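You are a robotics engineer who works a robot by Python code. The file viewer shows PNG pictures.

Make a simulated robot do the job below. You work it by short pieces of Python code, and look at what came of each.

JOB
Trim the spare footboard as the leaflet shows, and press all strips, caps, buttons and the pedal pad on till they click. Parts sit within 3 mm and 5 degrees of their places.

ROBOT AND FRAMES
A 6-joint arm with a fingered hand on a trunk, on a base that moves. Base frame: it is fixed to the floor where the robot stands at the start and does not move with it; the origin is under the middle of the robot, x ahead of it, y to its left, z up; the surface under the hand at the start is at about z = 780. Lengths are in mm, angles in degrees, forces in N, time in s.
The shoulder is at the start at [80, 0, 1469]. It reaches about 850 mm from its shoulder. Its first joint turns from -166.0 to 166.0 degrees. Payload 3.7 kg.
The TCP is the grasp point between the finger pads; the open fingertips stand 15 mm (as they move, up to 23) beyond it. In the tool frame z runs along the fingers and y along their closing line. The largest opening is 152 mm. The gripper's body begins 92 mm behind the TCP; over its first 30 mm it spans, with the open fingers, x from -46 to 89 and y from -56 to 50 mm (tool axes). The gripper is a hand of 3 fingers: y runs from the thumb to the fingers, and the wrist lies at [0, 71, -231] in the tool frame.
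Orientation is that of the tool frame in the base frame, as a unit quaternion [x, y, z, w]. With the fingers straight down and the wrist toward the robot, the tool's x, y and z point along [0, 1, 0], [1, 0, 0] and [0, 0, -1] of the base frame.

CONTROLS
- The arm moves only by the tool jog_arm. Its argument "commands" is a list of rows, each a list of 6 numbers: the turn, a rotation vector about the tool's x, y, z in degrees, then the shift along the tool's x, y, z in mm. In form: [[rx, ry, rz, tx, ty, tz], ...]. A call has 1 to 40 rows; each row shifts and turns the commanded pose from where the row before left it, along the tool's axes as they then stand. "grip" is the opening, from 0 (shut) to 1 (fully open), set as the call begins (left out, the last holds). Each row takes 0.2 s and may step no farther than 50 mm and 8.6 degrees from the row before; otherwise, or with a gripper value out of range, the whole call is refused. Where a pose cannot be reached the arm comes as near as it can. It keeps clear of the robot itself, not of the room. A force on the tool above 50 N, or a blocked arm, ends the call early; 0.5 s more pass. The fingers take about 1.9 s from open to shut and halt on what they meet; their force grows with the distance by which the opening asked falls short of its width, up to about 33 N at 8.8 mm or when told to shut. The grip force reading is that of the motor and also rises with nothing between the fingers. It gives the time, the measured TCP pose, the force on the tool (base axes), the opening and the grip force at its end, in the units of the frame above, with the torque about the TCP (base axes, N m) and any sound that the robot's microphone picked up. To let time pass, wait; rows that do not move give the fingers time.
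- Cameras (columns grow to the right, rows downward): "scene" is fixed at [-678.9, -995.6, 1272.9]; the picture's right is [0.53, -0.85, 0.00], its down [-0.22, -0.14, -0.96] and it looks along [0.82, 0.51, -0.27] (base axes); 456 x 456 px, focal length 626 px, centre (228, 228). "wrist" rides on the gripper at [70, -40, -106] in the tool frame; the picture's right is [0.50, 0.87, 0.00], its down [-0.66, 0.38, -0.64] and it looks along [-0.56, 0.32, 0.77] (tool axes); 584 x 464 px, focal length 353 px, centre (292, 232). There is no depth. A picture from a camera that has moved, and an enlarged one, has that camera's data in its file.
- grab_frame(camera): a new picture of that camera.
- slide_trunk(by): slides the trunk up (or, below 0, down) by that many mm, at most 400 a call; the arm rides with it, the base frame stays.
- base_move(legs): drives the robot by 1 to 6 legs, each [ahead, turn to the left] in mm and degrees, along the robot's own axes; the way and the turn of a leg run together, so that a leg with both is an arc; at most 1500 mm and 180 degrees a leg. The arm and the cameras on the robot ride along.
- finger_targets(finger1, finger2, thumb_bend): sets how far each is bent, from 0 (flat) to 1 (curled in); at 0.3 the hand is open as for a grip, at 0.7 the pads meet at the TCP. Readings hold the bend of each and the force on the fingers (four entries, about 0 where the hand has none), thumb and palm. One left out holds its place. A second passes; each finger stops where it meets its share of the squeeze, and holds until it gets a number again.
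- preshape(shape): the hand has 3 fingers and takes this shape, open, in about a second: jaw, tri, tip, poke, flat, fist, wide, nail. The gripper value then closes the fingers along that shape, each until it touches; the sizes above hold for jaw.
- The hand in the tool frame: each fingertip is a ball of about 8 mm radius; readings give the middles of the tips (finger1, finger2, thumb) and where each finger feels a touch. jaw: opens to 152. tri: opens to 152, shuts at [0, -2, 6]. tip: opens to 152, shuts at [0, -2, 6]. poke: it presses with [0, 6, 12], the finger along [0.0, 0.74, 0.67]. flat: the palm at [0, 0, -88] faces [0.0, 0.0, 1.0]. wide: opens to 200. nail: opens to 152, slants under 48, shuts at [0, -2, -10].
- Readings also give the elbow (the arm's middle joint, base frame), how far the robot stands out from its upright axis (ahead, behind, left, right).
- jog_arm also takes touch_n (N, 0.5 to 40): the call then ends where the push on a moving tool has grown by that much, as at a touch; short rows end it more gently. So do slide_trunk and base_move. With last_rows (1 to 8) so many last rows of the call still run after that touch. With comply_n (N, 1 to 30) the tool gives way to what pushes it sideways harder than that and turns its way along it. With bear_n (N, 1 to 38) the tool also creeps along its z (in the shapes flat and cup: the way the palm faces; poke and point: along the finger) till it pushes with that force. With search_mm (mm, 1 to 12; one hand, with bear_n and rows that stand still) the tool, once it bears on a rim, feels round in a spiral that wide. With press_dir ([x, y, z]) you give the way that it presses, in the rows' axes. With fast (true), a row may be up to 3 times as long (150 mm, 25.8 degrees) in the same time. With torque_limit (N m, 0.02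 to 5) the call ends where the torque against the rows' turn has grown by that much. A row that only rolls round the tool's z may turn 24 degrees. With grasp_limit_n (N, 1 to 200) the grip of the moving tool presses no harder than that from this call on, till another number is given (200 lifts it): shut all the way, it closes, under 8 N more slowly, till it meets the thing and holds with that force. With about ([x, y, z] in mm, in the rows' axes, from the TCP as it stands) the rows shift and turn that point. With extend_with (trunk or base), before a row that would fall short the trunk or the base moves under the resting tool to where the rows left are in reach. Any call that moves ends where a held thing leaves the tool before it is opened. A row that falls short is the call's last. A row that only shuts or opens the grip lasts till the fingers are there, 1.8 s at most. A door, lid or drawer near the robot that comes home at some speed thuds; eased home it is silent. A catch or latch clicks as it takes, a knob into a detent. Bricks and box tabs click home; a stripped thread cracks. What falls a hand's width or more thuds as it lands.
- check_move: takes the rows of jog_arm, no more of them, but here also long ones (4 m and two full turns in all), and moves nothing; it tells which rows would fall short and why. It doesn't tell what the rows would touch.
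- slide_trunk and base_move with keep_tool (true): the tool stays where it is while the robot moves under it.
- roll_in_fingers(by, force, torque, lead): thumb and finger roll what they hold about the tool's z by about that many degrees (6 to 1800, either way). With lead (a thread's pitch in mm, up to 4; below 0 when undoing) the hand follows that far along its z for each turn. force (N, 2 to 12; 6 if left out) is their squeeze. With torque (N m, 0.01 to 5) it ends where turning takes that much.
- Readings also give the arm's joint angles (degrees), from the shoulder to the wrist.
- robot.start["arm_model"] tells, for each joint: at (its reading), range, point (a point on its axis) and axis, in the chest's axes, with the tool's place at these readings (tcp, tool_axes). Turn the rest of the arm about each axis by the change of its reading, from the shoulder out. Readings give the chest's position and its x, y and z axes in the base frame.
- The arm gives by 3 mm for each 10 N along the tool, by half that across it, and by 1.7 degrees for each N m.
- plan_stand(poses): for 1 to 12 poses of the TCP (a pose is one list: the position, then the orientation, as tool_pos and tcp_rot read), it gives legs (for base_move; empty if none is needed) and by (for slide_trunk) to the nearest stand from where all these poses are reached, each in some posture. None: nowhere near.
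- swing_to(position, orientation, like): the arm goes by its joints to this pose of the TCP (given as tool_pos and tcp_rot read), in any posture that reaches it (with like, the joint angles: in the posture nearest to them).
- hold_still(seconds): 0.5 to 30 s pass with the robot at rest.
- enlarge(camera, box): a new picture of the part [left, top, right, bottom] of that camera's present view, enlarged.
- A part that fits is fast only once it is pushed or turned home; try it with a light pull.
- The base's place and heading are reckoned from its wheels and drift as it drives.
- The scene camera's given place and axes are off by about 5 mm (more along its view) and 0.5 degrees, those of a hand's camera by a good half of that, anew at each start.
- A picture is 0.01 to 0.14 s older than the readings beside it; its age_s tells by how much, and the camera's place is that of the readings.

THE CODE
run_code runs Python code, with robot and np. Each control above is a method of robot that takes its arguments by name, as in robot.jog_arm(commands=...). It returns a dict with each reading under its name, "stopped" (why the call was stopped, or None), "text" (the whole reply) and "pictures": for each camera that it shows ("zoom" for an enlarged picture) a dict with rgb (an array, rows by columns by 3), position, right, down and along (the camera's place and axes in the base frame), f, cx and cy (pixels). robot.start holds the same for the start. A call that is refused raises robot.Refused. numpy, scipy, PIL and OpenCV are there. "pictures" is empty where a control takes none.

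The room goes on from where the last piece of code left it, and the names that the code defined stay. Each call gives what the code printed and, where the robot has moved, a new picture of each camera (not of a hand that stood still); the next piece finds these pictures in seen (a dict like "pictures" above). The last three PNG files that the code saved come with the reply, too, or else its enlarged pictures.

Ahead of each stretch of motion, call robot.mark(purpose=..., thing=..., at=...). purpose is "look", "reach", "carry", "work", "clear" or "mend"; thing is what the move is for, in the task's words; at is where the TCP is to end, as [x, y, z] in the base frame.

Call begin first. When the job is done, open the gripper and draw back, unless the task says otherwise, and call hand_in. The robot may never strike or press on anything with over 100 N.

Request:
begin()

```text
The code runs in /workdir/runs/start0.
time: 0.0
tool_pos: [324.9, -39.2, 797.7]
tcp_rot: [0.707, 0.707, -0.001, 0.0]
wrist_force: [-0.4, 0.8, 0.4]
torque: [0.02, 0.03, -0.05]
gripper_width: 151.7
grip_force: 0.1
shape: jaw
bend: [0.3, 0.3, 0.3]
finger forces: [0.0, 0.1, 0.0, 0.0, 0.1, 0.0]
fingertips: [[72.8, 42.1, 5.8], [-72.5, 41.7, 5.7], [0.3, -84.0, 5.9]]
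joint angles: [7.0, 7.3, 0.0, 66.4, -4.9, -113.4, -7.3]
elbow: [156.4, -12.2, 1134.2]
trunk travel left (down, up): [-830.0, 10.0]
robot x, y, heading: [-1.3, -2.8, 0.2]
stands out: [450.0, 268.0, 304.0, 304.0]
chest position: [-1.4, 0.4, 1469.0]
chest axes: [[1.0, 0.0, 0.0012], [0.0, 1.0, -0.0001], [-0.0012, 0.0001, 1.0]]
at 0 s; pictures: scene, wrist
```

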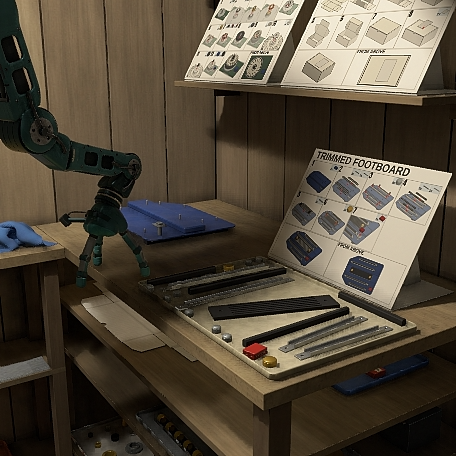

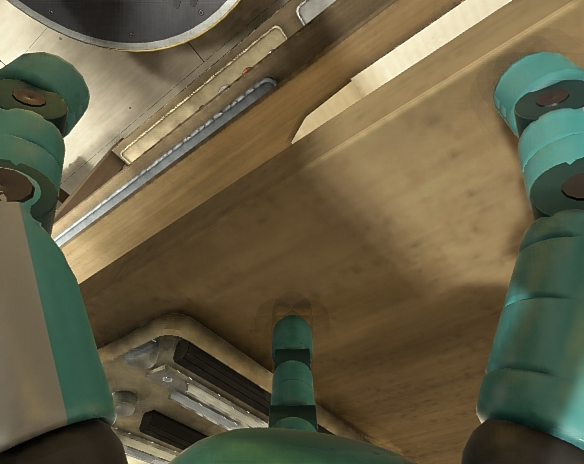

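```python
from PIL import Image
import os
print(os.getcwd())
print({k:(v if k not in('pictures',) else None) for k,v in robot.start.items()})
def save(p,name,scale=1):
    im=Image.fromarray(p['rgb'].astype(np.uint8))
    if scale!=1: im=im.resize((int(im.width*scale),int(im.height*scale)),Image.LANCZOS)
    im.save(name)
r=robot.enlarge(camera='scene',box=[265,140,456,320]); z=r['pictures']['zoom']; print(z['rgb'].shape, {k:v for k,v in z.items() if k!='rgb'}); save(z,'a.png',2)
r=robot.enlarge(camera='scene',box=[130,240,430,400]); save(r['pictures']['zoom'],'b.png',2)
r=robot.enlarge(camera='scene',box=[110,170,250,270]); save(r['pictures']['zoom'],'c.png',2)
```

```text
/workdir/runs/start0
{'stopped': None, 'text': 'time: 0.0\ntool_pos: [324.9, -39.2, 797.7]\ntcp_rot: [0.707, 0.707, -0.001, 0.0]\nwrist_force: [-0.4, 0.8, 0.4]\ntorque: [0.02, 0.03, -0.05]\ngripper_width: 151.7\ngrip_force: 0.1\nshape: jaw\nbend: [0.3, 0.3, 0.3]\nfinger forces: [0.0, 0.1, 0.0, 0.0, 0.1, 0.0]\nfingertips: [[72.8, 42.1, 5.8], [-72.5, 41.7, 5.7], [0.3, -84.0, 5.9]]\njoint angles: [7.0, 7.3, 0.0, 66.4, -4.9, -113.4, -7.3]\nelbow: [156.4, -12.2, 1134.2]\ntrunk travel left (down, up): [-830.0, 10.0]\nrobot x, y, heading: [-1.3, -2.8, 0.2]\nstands out: [450.0, 268.0, 304.0, 304.0]\nchest position: [-1.4, 0.4, 1469.0]\nchest axes: [[1.0, 0.0, 0.0012], [0.0, 1.0, -0.0001], [-0.0012, 0.0001, 1.0]]', 'time': 0.0, 'tool_pos': [324.9, -39.2, 797.7], 'tcp_rot': [0.707, 0.707, -0.001, 0.0], 'wrist_force': [-0.4, 0.8, 0.4], 'torque': [0.02, 0.03, -0.05], 'gripper_width': 151.7, 'grip_force': 0.1, 'shape': 'jaw', 'bend': [0.3, 0.3, 0.3], 'finger forces': [0.0, 0.1, 0.0, 0.0, 0.1, 0.0], 'fingertips': [[72.8, 42.1, 5.8], [-72.5, 41.7, 5.7], [0.3, -84.0, 5.9]], 'joint angles': [7.0, 7.3, 0.0, 66.4, -4.9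, -113.4, -7.3], 'elbow': [156.4, -12.2, 1134.2], 'trunk travel left (down, up)': [-830.0, 10.0], 'robot x, y, heading': [-1.3, -2.8, 0.2], 'stands out': [450.0, 268.0, 304.0, 304.0], 'chest position': [-1.4, 0.4, 1469.0], 'chest axes': [[1.0, 0.0, 0.0012], [0.0, 1.0, -0.0001], [-0.0012, 0.0001, 1.0]], 'pictures': None, 'arm_model': {'at': [7.03, 7.27, 0.0, 66.43, -4.89, -113.45, -7.33], 'range': [[-164.0, 164.0], [-66.0, 124.0], [0.0, 0.0], [2.0, 147.0], [-164.0, 164.0], [-115.0, 55.0], [-172.0, 172.0]], 'point': [[81.7, -0.1, 98.2], [81.6, -0.1, 0.0], [94.3, -1.7, -101.6], [158.6, -9.6, -334.3], [228.5, -18.3, -391.5], [398.0, -39.2, -441.6], [352.9, -39.1, -495.2]], 'axis': [[-0.0012, 0.0001, -1.0], [-0.1224, -0.9925, 0.0001], [0.0, 0.0, 0.0], [-0.1224, -0.9925, 0.0001], [0.9523, -0.1174, -0.2818], [-0.0981, -0.9918, 0.0819], [-0.6441, 0.0005, -0.7649]], 'slides': [False, False, False, False, False, False, False], 'tcp': [326.9, -39.1, -672.1], 'tool_axes': [[0.0004, 1.0, 0.0003], [1.0, -0.0004, -0.0018], [-0.0018, 0.0003, -1.0]]}}
(456, 456, 3) {'position': array([-678.9, -995.6, 1272.9]), 'right': array([ 0.5335, -0.8458,  0.    ]), 'down': array([-0.2249, -0.1418, -0.964 ]), 'along': array([ 0.8154,  0.5143, -0.2659]), 'f': 1495.5, 'cx': -88.3, 'cy': 223.2, 'age_s': 0.068}
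at 0 s; pictures: a.png, b.png, c.png
```

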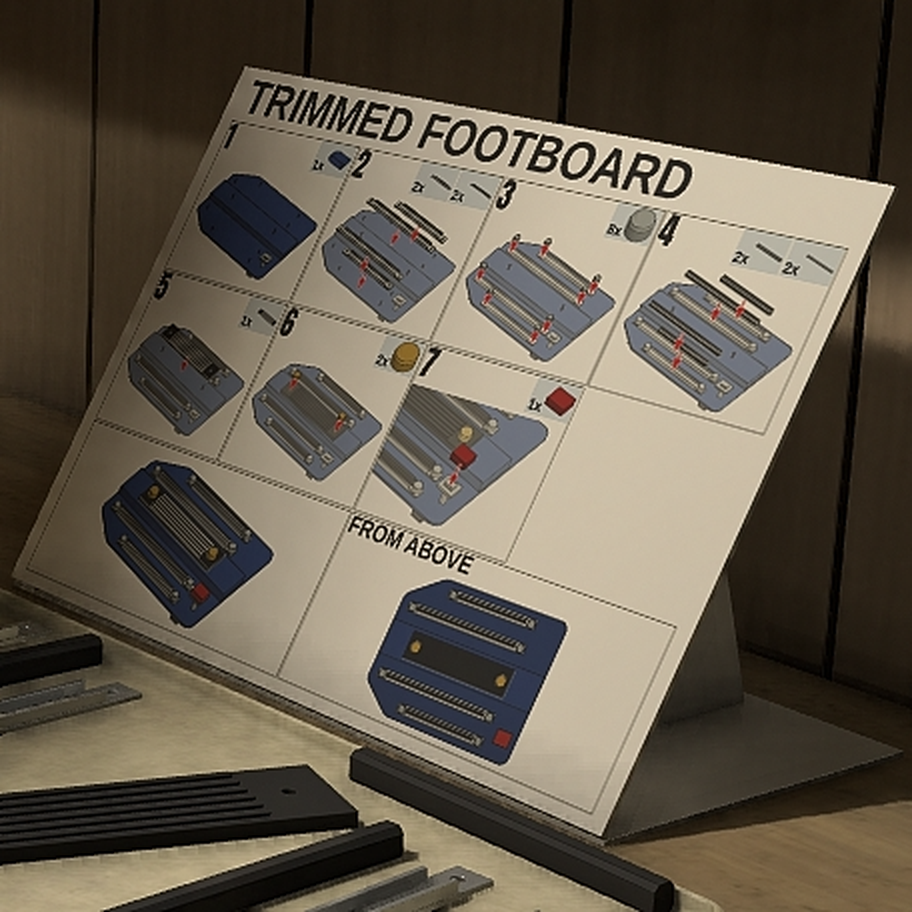

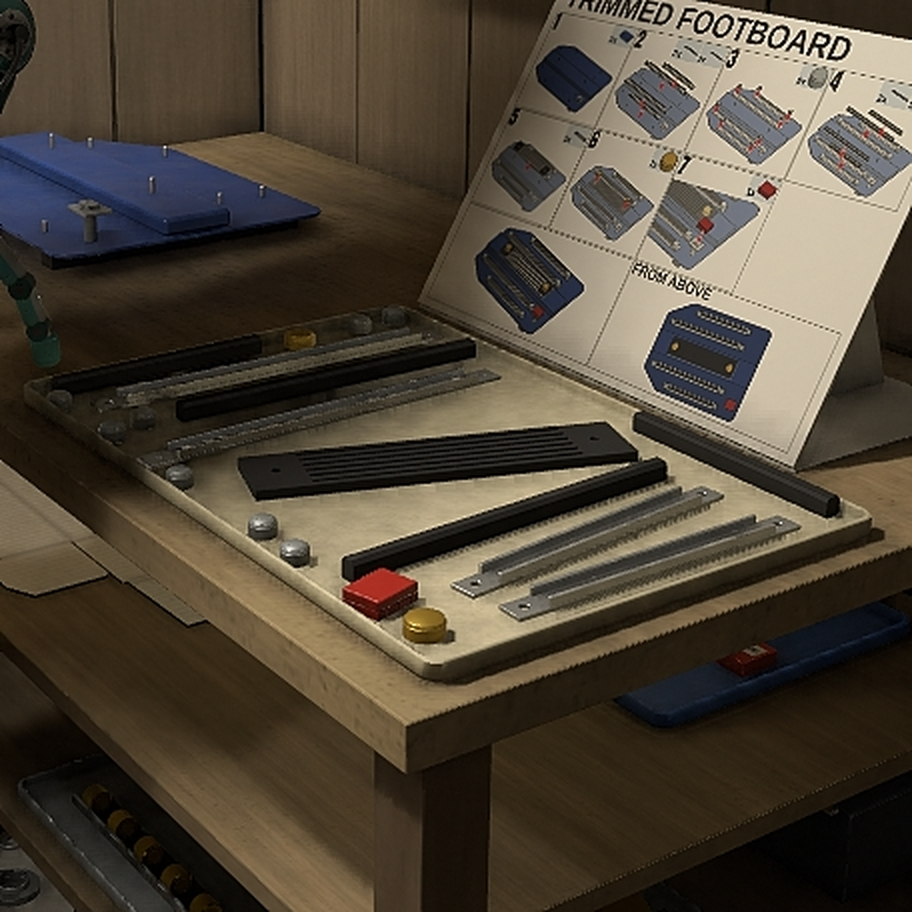

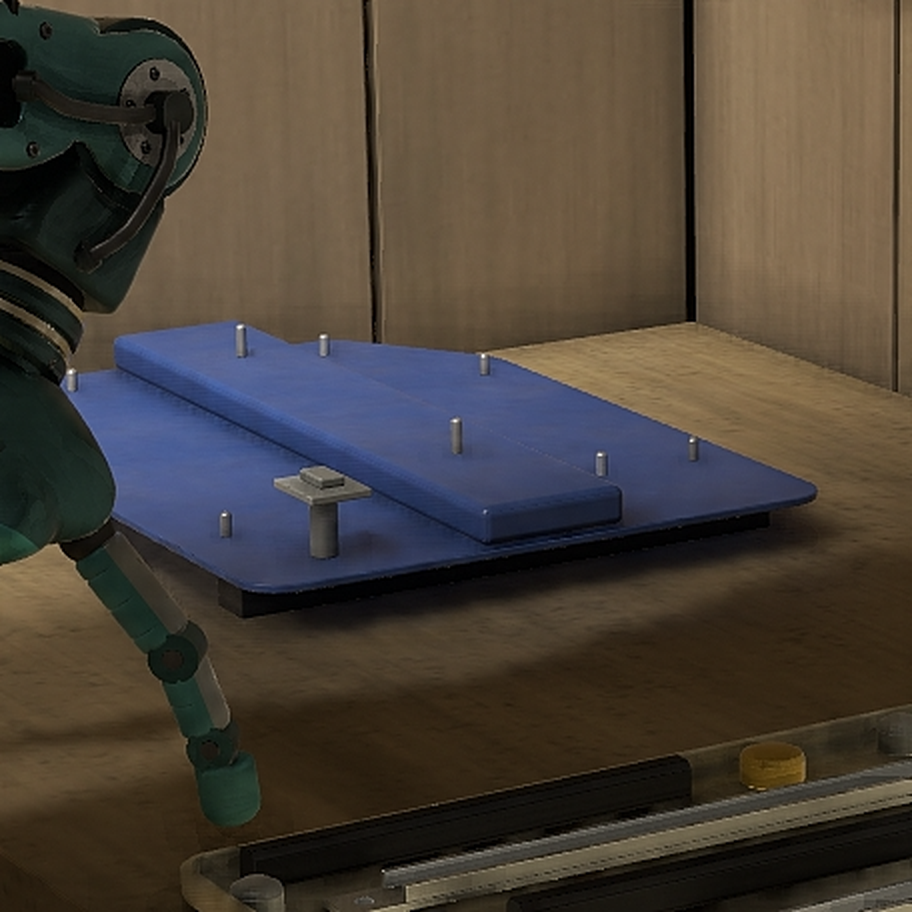

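```python
def zoom(cam,box,name,scale=2):
    r=robot.enlarge(camera=cam,box=box); z=r['pictures']['zoom']; save(z,name,scale); return z
zoom('scene',[300,160,376,236],'a.png')
zoom('scene',[355,170,450,250],'b.png')
zoom('scene',[285,195,385,265],'c.png')
```

```text
at 0 s; pictures: a.png, b.png, c.png
```

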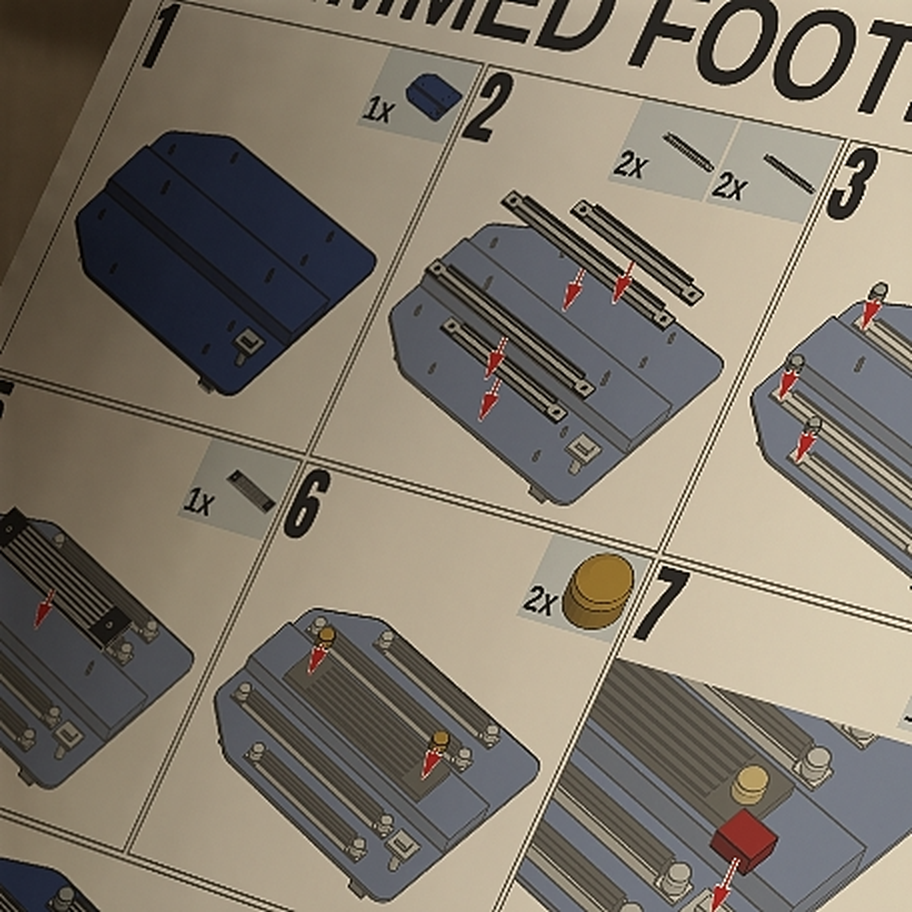

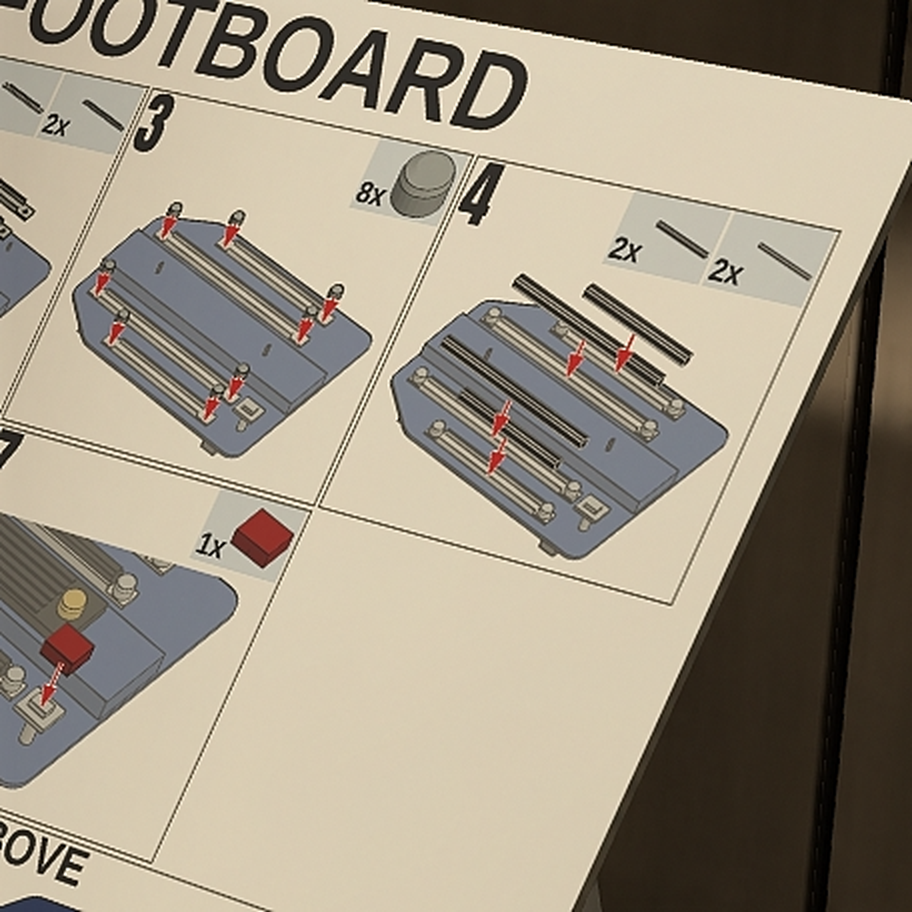

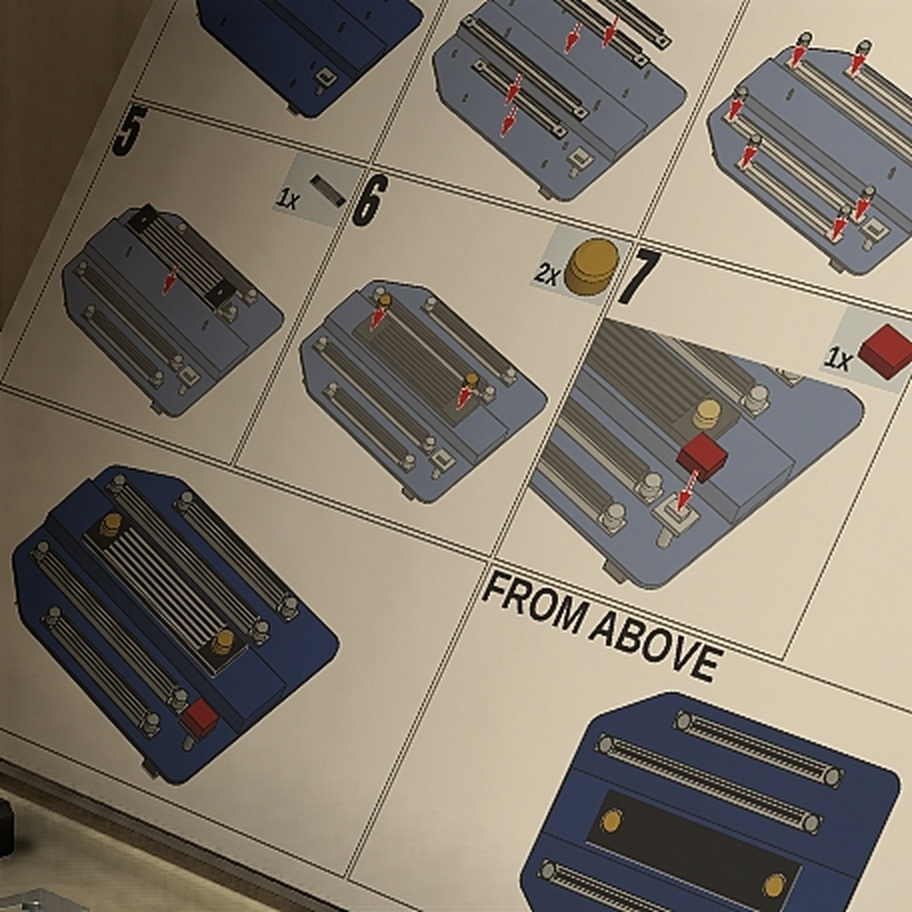

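```python
zoom('scene',[330,245,400,310],'a.png')
zoom('scene',[275,225,335,280],'b.png')
zoom('scene',[335,205,395,260],'c.png')
```

```text
at 0 s; pictures: a.png, b.png, c.png
```

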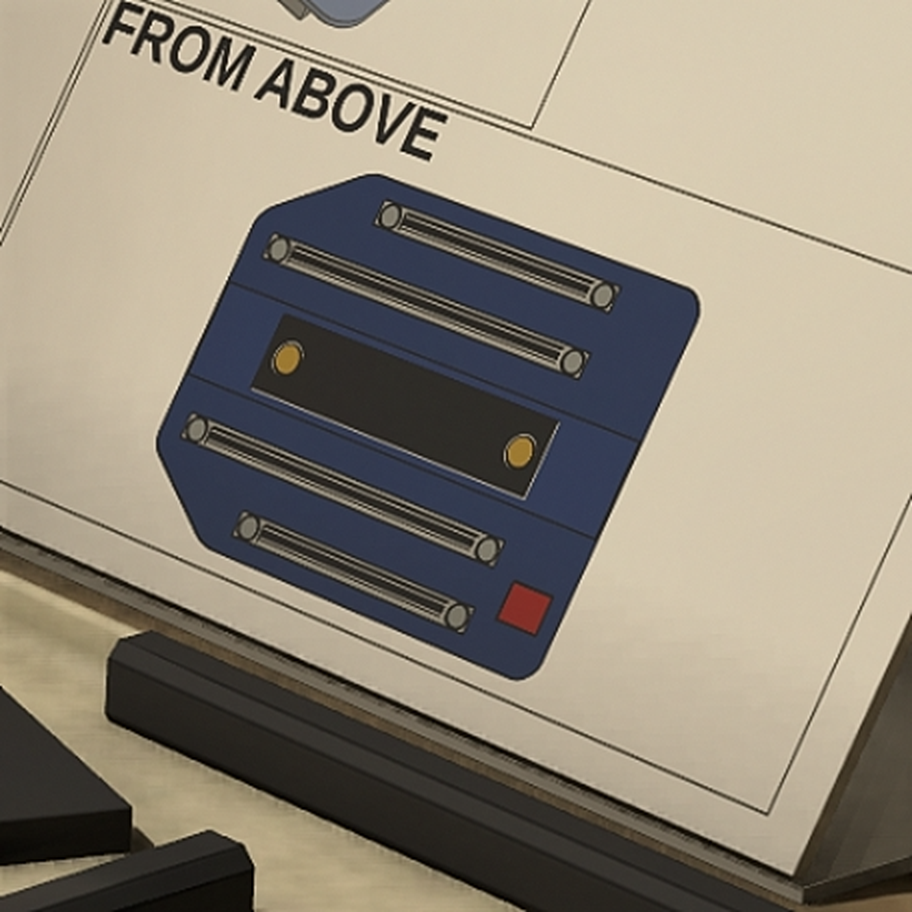

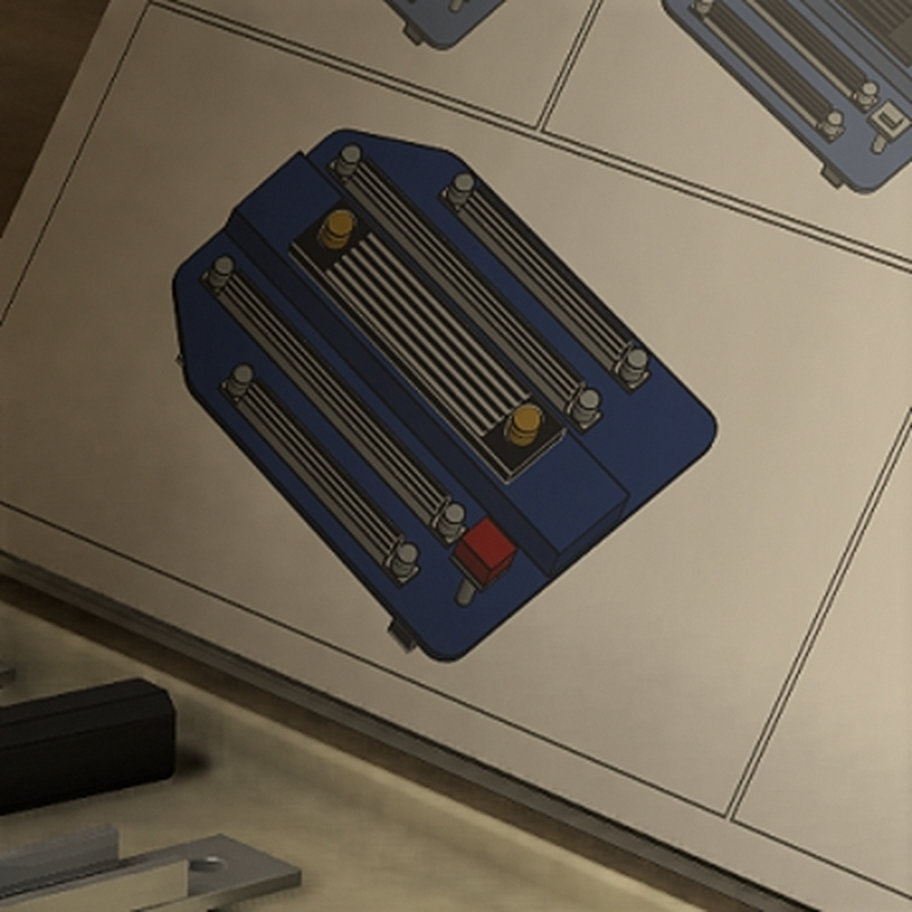

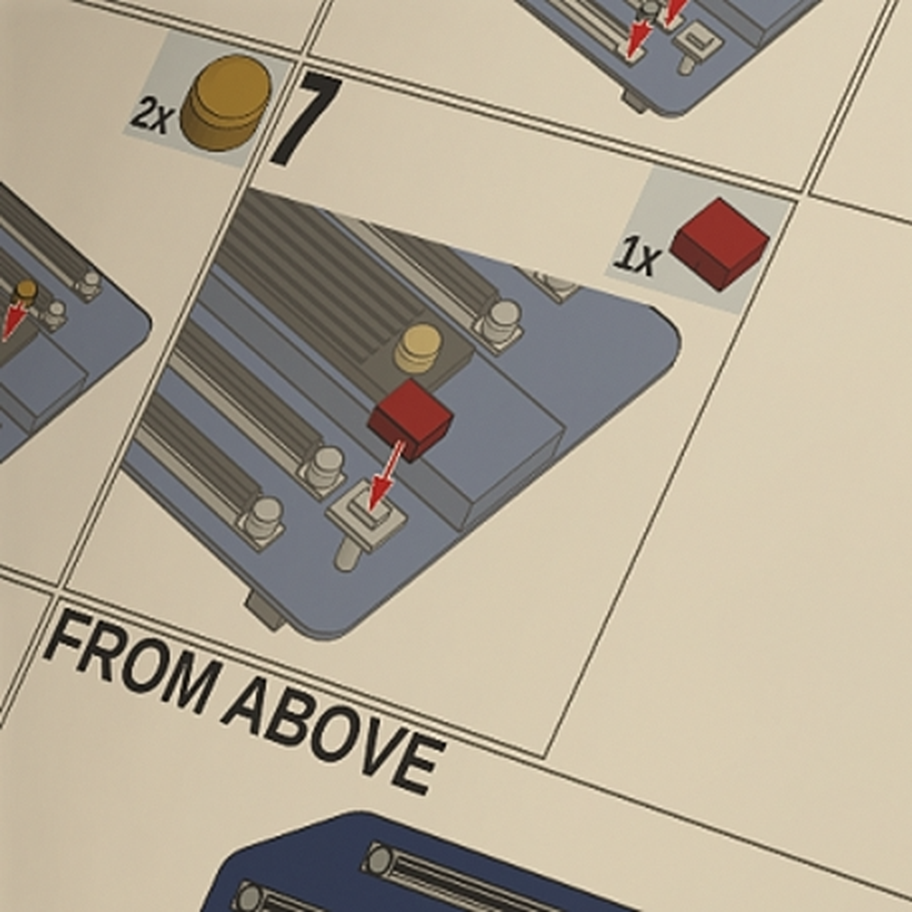

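```python
def ray(p,u,v):
    d=np.array(p['along'])+np.array(p['right'])*(u-p['cx'])/p['f']+np.array(p['down'])*(v-p['cy'])/p['f']
    return np.array(p['position'],float),d/np.linalg.norm(d)
def bp(p,u,v,z):
    o,d=ray(p,u,v); return o+d*(z-o[2])/d[2]
def proj(p,X):
    X=np.array(X,float)-np.array(p['position']); a=X@np.array(p['along'])
    return np.stack([p['cx']+p['f']*(X@np.array(p['right']))/a, p['cy']+p['f']*(X@np.array(p['down']))/a],-1)
S1=zoom('scene',[135,245,235,345],'a.png')
S2=zoom('scene',[210,240,310,340],'b.png')
S3=zoom('scene',[200,285,300,385],'c.png')
S0=robot.start['pictures']['scene']
for n,(u,v) in dict(traycornerNear=(270,379),trayL=(138,285),trayFar=(262,256),trayR=(420,328),tableCorner=(265,396),tablefar=(216,200),boardR=(235,224),boardN=(147,241)).items():
    print(n,bp(S0,u,v,780 if 'table' in n else 790).round(0))
```

```text
traycornerNear [  93. -585.  790.]
trayL [ 302. -145.  790.]
trayFar [ 625. -273.  790.]
trayR [ 406. -728.  790.]
tableCorner [  60. -595.  780.]
tablefar [1125.  192.  780.]
boardR [851. -55. 790.]
boardN [574.  53. 790.]
at 0 s; pictures: a.png, b.png, c.png
```

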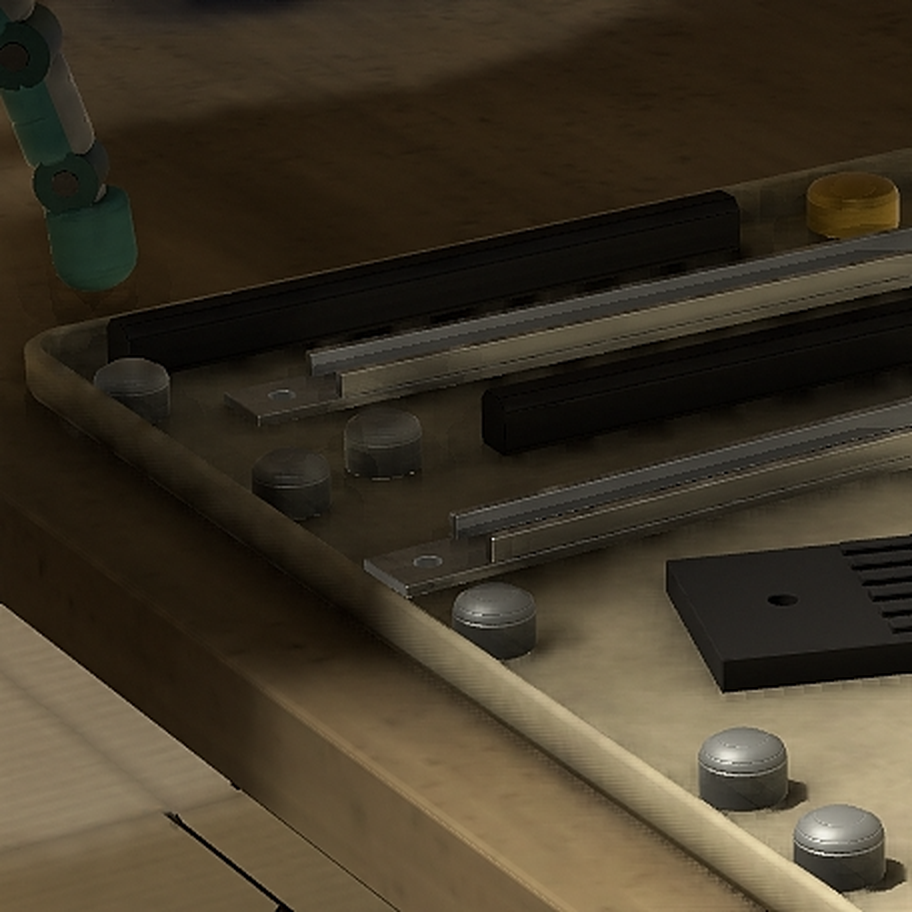

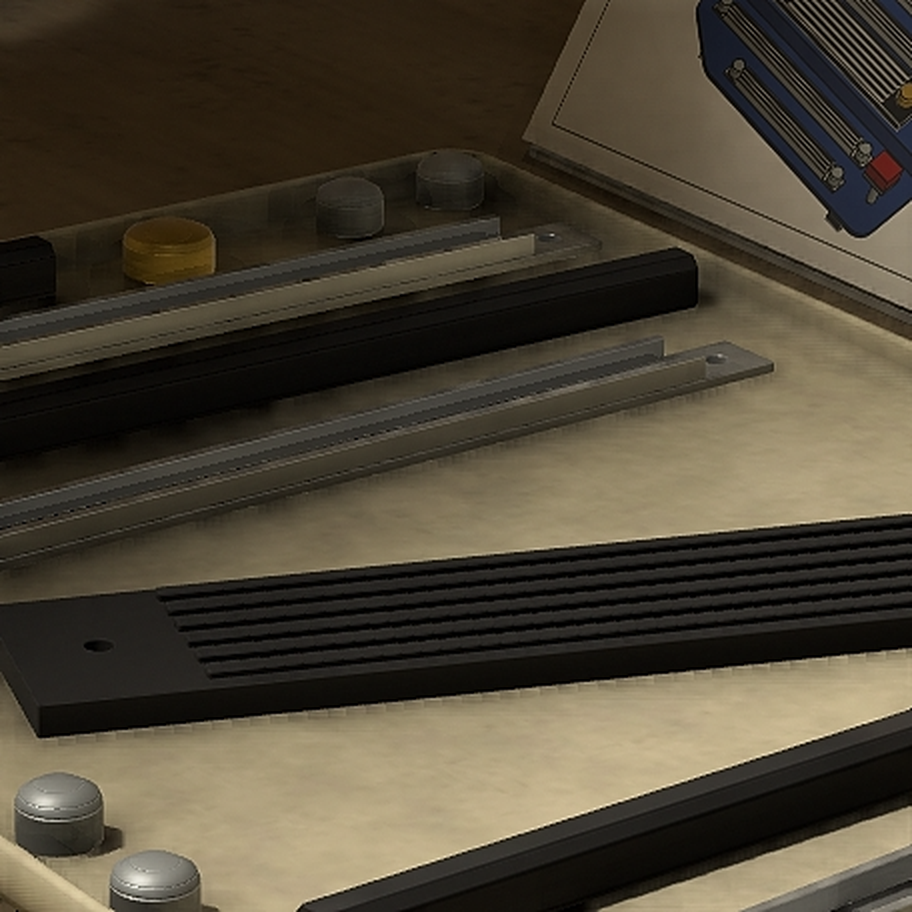

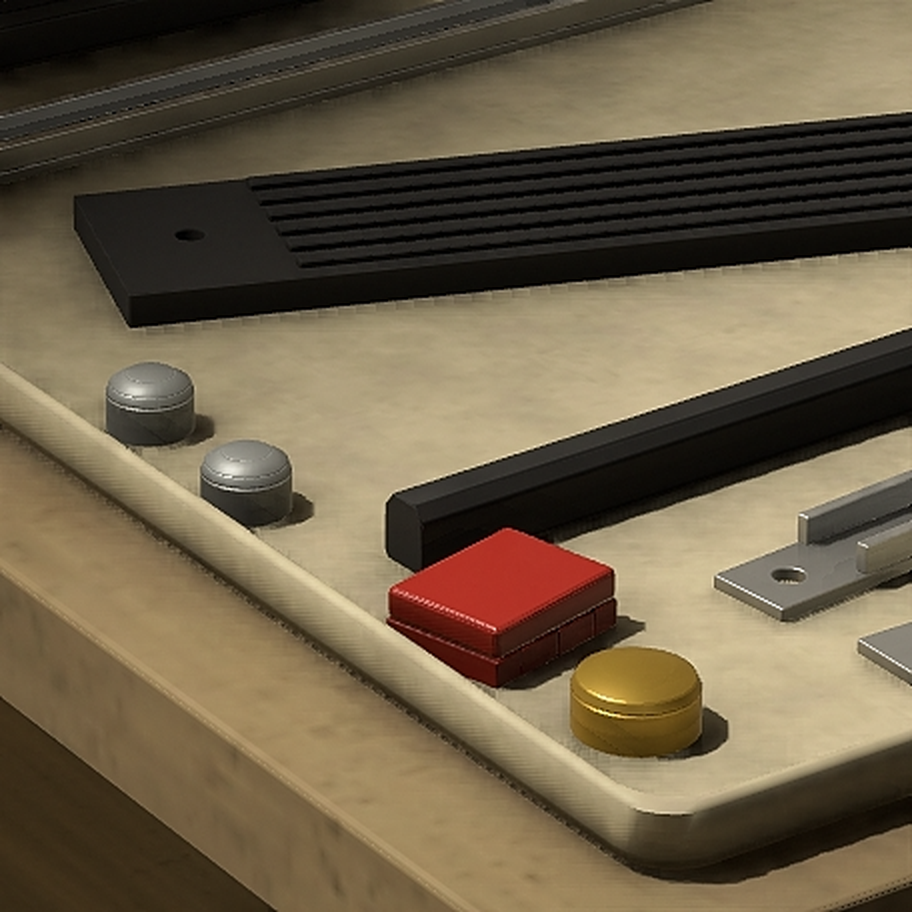

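```python
import cv2
from scipy.spatial.transform import Rotation as Rot
def topview(p,x0,x1,y0,y1,z,res=1.0,ang=0,org=(0,0),grid=50,gain=1.0,gamma=1.0):
    # image: up = +a (ahead), left = +b ; (a,b) frame rotated by ang about org
    a=np.arange(x1,x0,-res); b=np.arange(y1,y0,-res)
    A,B=np.meshgrid(a,b,indexing='ij'); c,s=np.cos(np.radians(ang)),np.sin(np.radians(ang))
    X=np.stack([org[0]+c*A-s*B,org[1]+s*A+c*B,np.full_like(A,z,dtype=float)],-1)
    uv=proj(p,X)-0.5
    im=cv2.remap(p['rgb'].astype(np.uint8),uv[...,0].astype(np.float32),uv[...,1].astype(np.float32),cv2.INTER_CUBIC)
    im=(np.clip((im/255.*gain),0,1)**gamma*255).astype(np.uint8)
    return im
def drawgrid(im,x0,x1,y0,y1,res,grid=50):
    im=im.copy()
    for a in np.arange(np.ceil(x0/grid)*grid,x1,grid):
        r=int(round((x1-a)/res)); cv2.line(im,(0,r),(12,r),(0,255,255),1); cv2.putText(im,str(int(a)),(14,r+4),0,0.4,(0,255,255),1)
        for b in np.arange(np.ceil(y0/grid)*grid,y1,grid):
            c=int(round((y1-b)/res)); cv2.drawMarker(im,(c,r),(0,255,255),cv2.MARKER_CROSS,5,1)
    for b in np.arange(np.ceil(y0/grid)*grid,y1,grid):
        c=int(round((y1-b)/res)); cv2.putText(im,str(int(b)),(c-12,12),0,0.4,(0,255,255),1)
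    return im
def mosaic(ps,x0,x1,y0,y1,z,res,**k):
    out=None
    for p in ps:
        im=topview(p,x0,x1,y0,y1,z,res,**k)
        if out is None: out=im
        else:
            m=cv2.erode((im.sum(-1)>0).astype(np.uint8),np.ones((7,7)))>0; out[m]=im[m]
    return out
S4=robot.enlarge(camera='scene',box=[270,275,370,375])['pictures']['zoom']
S5=robot.enlarge(camera='scene',box=[330,270,430,370])['pictures']['zoom']
S6=robot.enlarge(camera='scene',box=[110,170,186,246])['pictures']['zoom']
S7=robot.enlarge(camera='scene',box=[165,175,241,251])['pictures']['zoom']
im=mosaic([S0,S1,S2,S3,S4,S5],30,700,-800,-80,784,0.75,gamma=0.6)
Image.fromarray(drawgrid(im,30,700,-800,-80,0.75)).save('a.png')
im=mosaic([S0,S6,S7],400,1100,-200,500,800,0.75,gamma=0.6)
Image.fromarray(drawgrid(im,400,1100,-200,500,0.75)).save('b.png')
save(S6,'c.png',2)
```

```text
at 0 s; pictures: a.png, b.png, c.png
```

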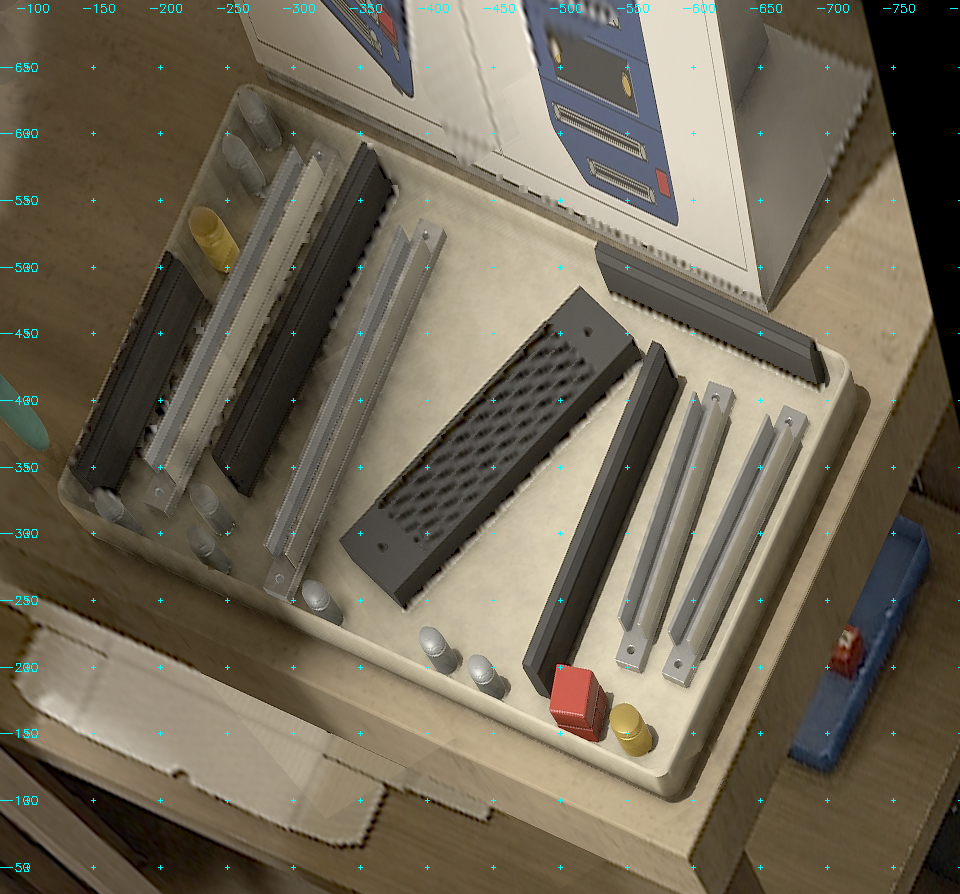

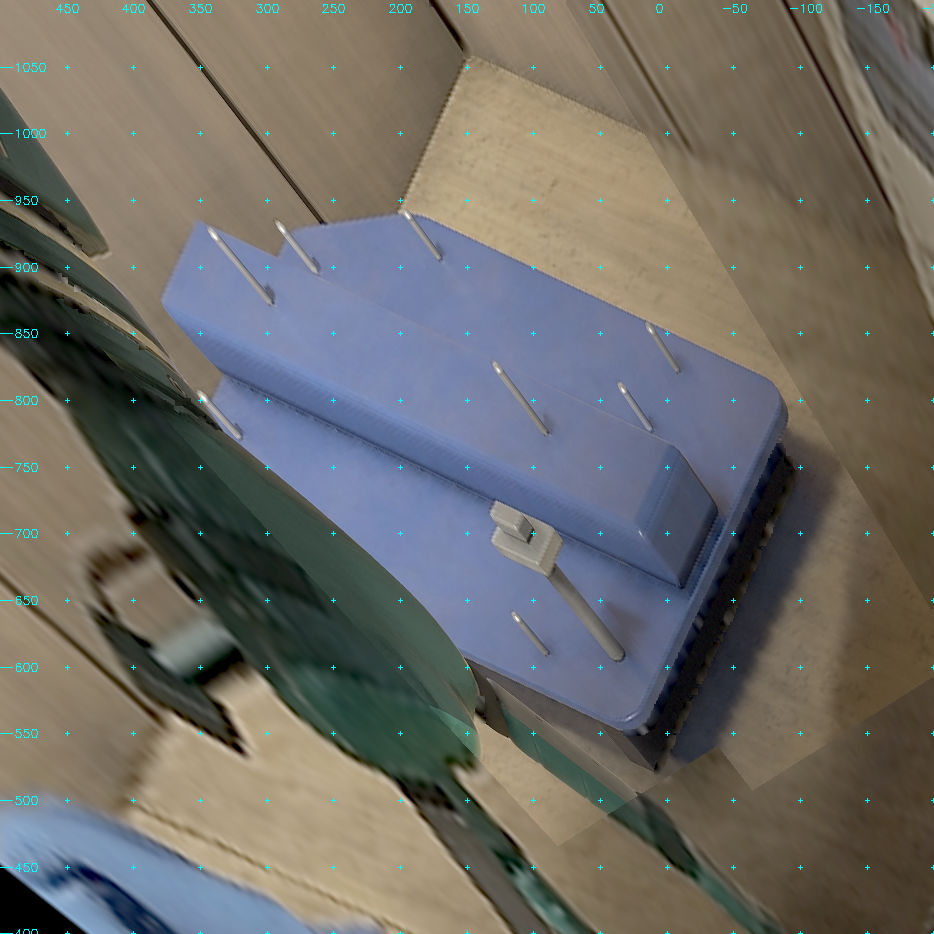

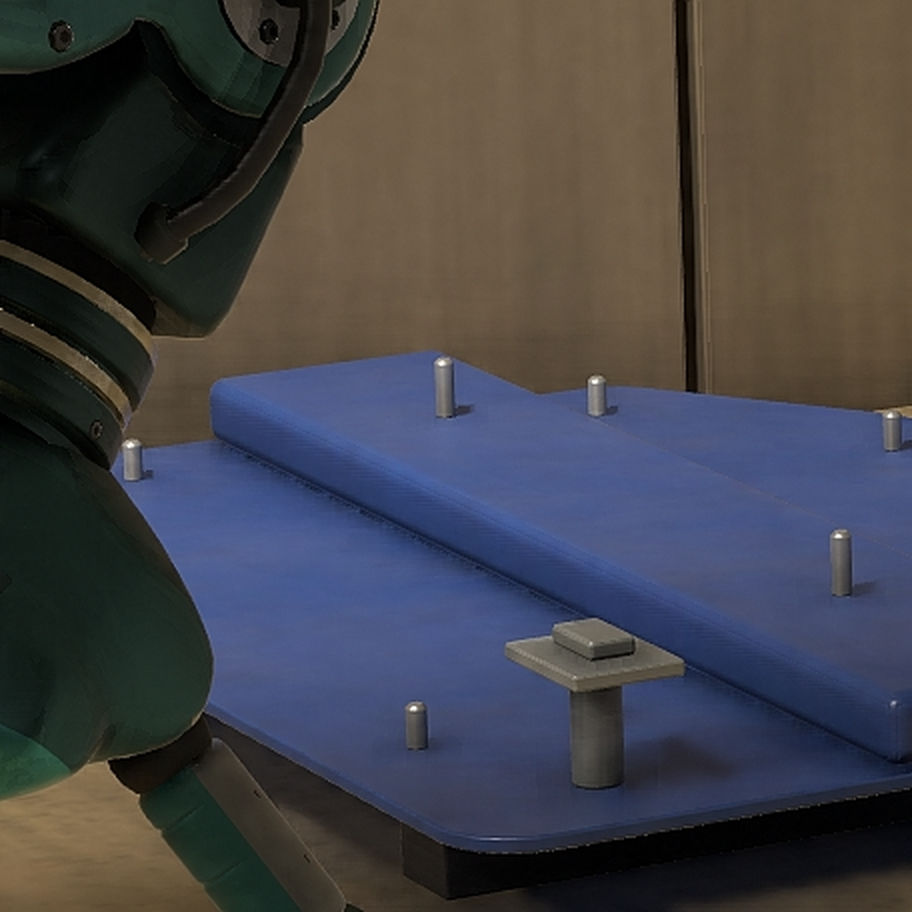

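```python
W0=robot.start['pictures']['wrist']
print({k:v for k,v in W0.items() if k!='rgb'})
for n,(u,v,z) in dict(edge1=(80,287,780),edge2=(300,143,780),edge3=(510,3,780),traycorner=(178,315,792),base1=(130,50,100),base2=(240,2,100),base3=(30,15,100)).items():
    print(n,bp(W0,u,v,z).round(0))
save(W0,'a.png',2)
zoom('scene',[0,150,300,450],'b.png')
def Rdown(yaw):
    # yaw = direction of the tool's y axis in the base frame (deg)
    y=np.array([np.cos(np.radians(yaw)),np.sin(np.radians(yaw)),0]); z=np.array([0,0,-1.]); x=np.cross(y,z)
    return np.stack([x,y,z],1)
def Q(R): return Rot.from_matrix(R).as_quat().tolist()
for P,yaw in [([905,170,810],156),([895,262,810],156),([830,10,810],156),([610,90,810],156),([300,-640,790],66),([400,-340,790],66)]:
    r=robot.plan_stand(poses=[P+Q(Rdown(yaw))]); print(P,r['text'])
```

```text
{'position': array([285.1,  31.8, 904.9]), 'right': array([8.667e-01, 4.988e-01, 8.000e-04]), 'down': array([ 0.3813, -0.6634,  0.6438]), 'along': array([ 0.3217, -0.5577, -0.7652]), 'f': 353.2, 'cx': 292.0, 'cy': 232.0, 'age_s': 0.047}
edge1 [ 259. -148.  780.]
edge2 [318. -19. 780.]
edge3 [349.  51. 780.]
traycorner [ 309. -129.  792.]
base1 [  85. -294.  100.]
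base2 [ 248. -104.  100.]
base3 [-100. -329.  100.]
[905, 170, 810] legs: None
by: None
[895, 262, 810] legs: None
by: None
[830, 10, 810] legs: None
by: None
[610, 90, 810] legs: []
by: -400.0
[300, -640, 790] legs: [[0.0, 71.6], [-237.2, 0.0], [0.0, -71.6]]
by: -400.0
[400, -340, 790] legs: []
by: -300.0
at 0 s; pictures: scene, wrist, a.png, b.png
```

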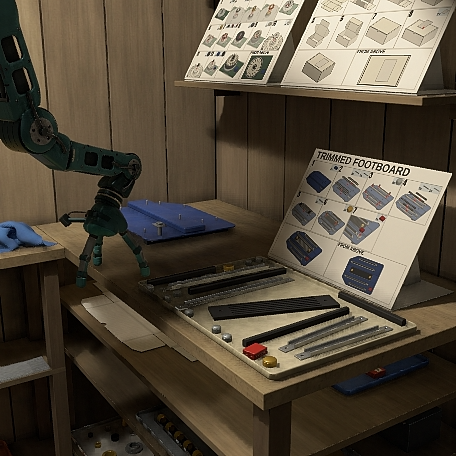

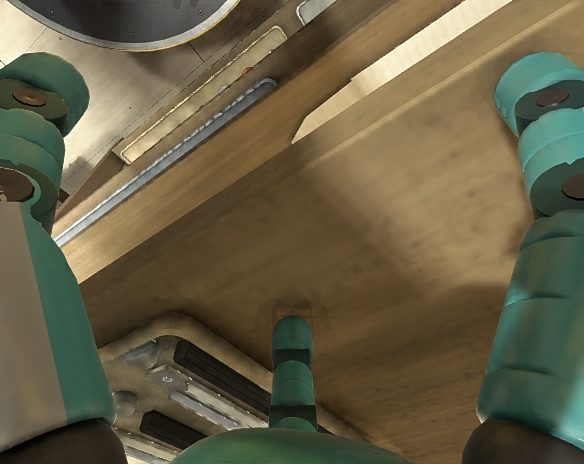

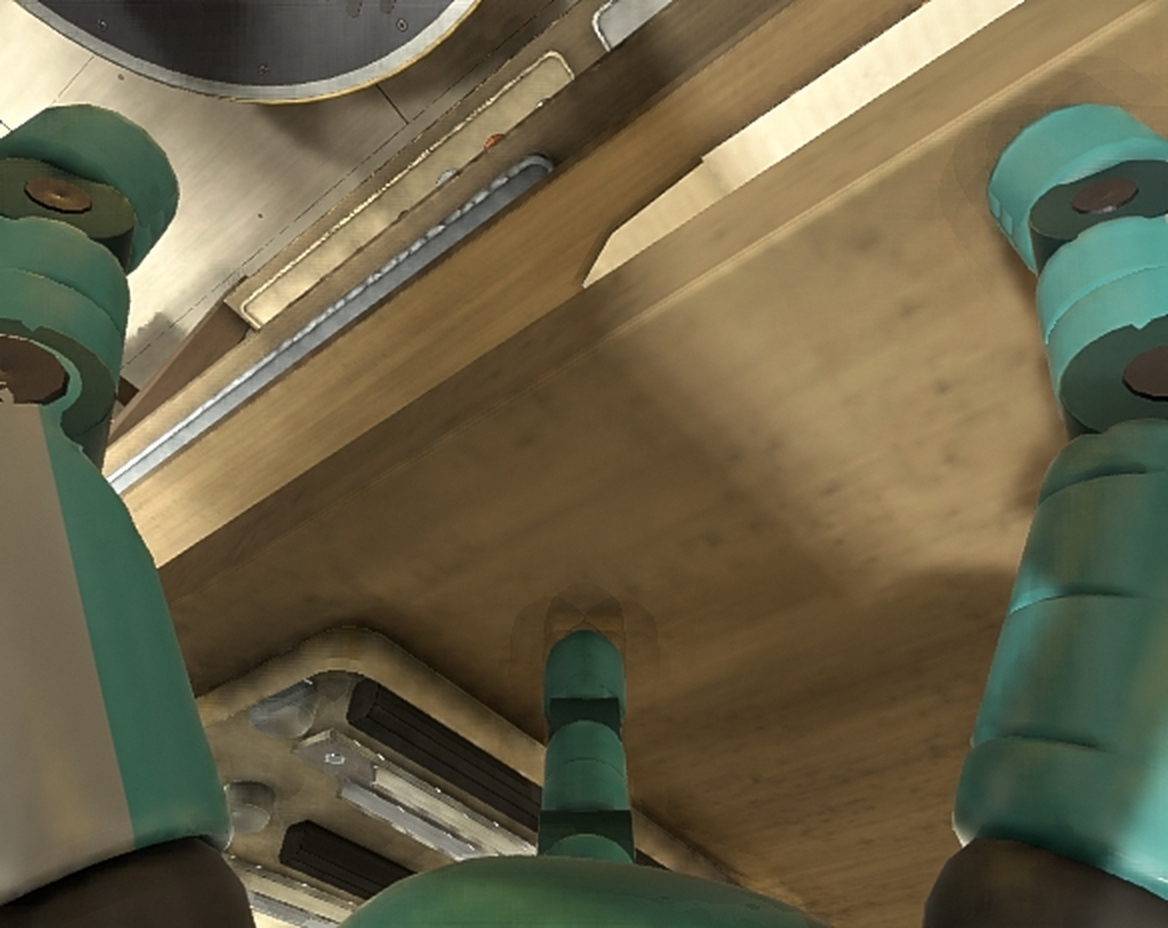

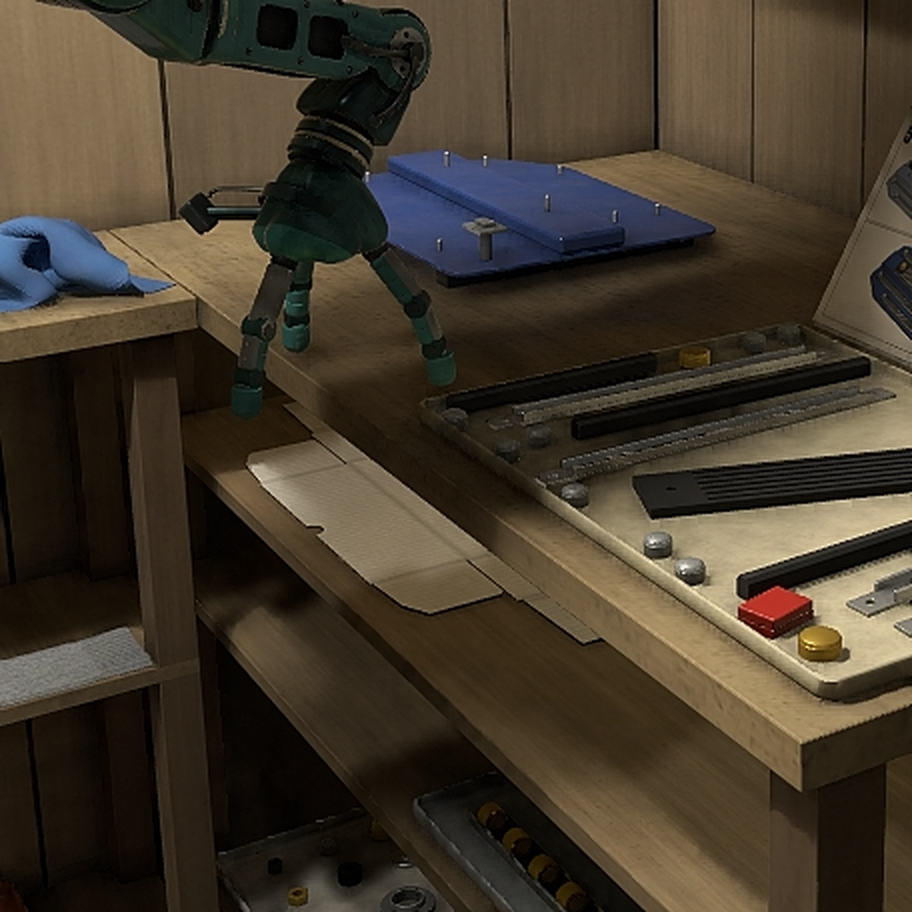

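```python
def Rof(r): return Rot.from_quat(r['tcp_rot']).as_matrix()
st=robot.start
tips=[np.array(st['tool_pos'])+Rof(st)@np.array(t) for t in st['fingertips']]
Z=robot.enlarge(camera='scene',box=[70,225,160,315])['pictures']['zoom']
im=cv2.resize(Z['rgb'].astype(np.uint8),None,fx=2,fy=2,interpolation=cv2.INTER_CUBIC)
im=(255*(im/255.)**0.6).astype(np.uint8)
for t in tips:
    uv=proj(Z,t)*2; d=(t-Z['position'])@Z['along']; cv2.circle(im,tuple(np.round(uv).astype(int)),int(8*Z['f']*2/d),(255,0,0),1)
Image.fromarray(im).save('a.png')
# S6 2x pixel coordinates
for n,(u,v,z) in dict(foot=(447,898,780),footb=(403,873,780)).items(): print(n,bp(S6,u/2,v/2,z).round(1))
P=bp(S6,447/2,898/2,780)
for z in range(780,815,5): print(z,(proj(S6,[P[0],P[1],z])*2).round(0))
for n,(u,v,z) in dict(e1=(580,10,780),e2=(310,165,780),e3=(100,300,780)).items():
    p=bp(W0,u,v,z); print(n,p.round(0), p[0]*0.9114-p[1]*0.4115)
for z in (250,300,350):
    print(z,[np.linalg.norm(bp(W0,u/2,v/2,z)[:2]).round(0) for u,v in [(15,5),(130,80),(260,100),(400,70),(478,3)]])
for n,(u,v,z) in dict(t2corner=(197*300/912,150+297*300/912,780),t2b=(0,150+335*300/912,780),tfarleft=(107*300/912,150+231*300/912,780),tfar=(655*300/912,150+152*300/912,780),tnear=(803*300/912,150+742*300/912,780)).items():
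    p=bp(S0,u,v,z); print(n,p.round(0), round(p[0]*0.9114-p[1]*0.4115), round(p[0]*0.4115+p[1]*0.9114))
```

```text
foot [572.1  50.9 780. ]
footb [581.9  71.7 780. ]
780 [447. 898.]
785 [446. 877.]
790 [446. 856.]
795 [445. 834.]
800 [444. 813.]
805 [443. 791.]
810 [443. 770.]
e1 [369.  60. 780.] 311.85438121222535
e2 [326. -25. 780.] 307.956947890812
e3 [ 270. -154.  780.] 309.88410209826134
250 [np.float64(267.0), np.float64(273.0), np.float64(264.0), np.float64(266.0), np.float64(265.0)]
300 [np.float64(241.0), np.float64(253.0), np.float64(252.0), np.float64(262.0), np.float64(265.0)]
350 [np.float64(216.0), np.float64(235.0), np.float64(243.0), np.float64(260.0), np.float64(266.0)]
t2corner [435. 219. 780.] 306 379
t2b [274. 278. 780.] 135 366
tfarleft [544. 458. 780.] 307 641
tfar [1124.  194.  780.] 944 639
tnear [  65. -591.  780.] 302 -512
at 0 s; pictures: a.png
```

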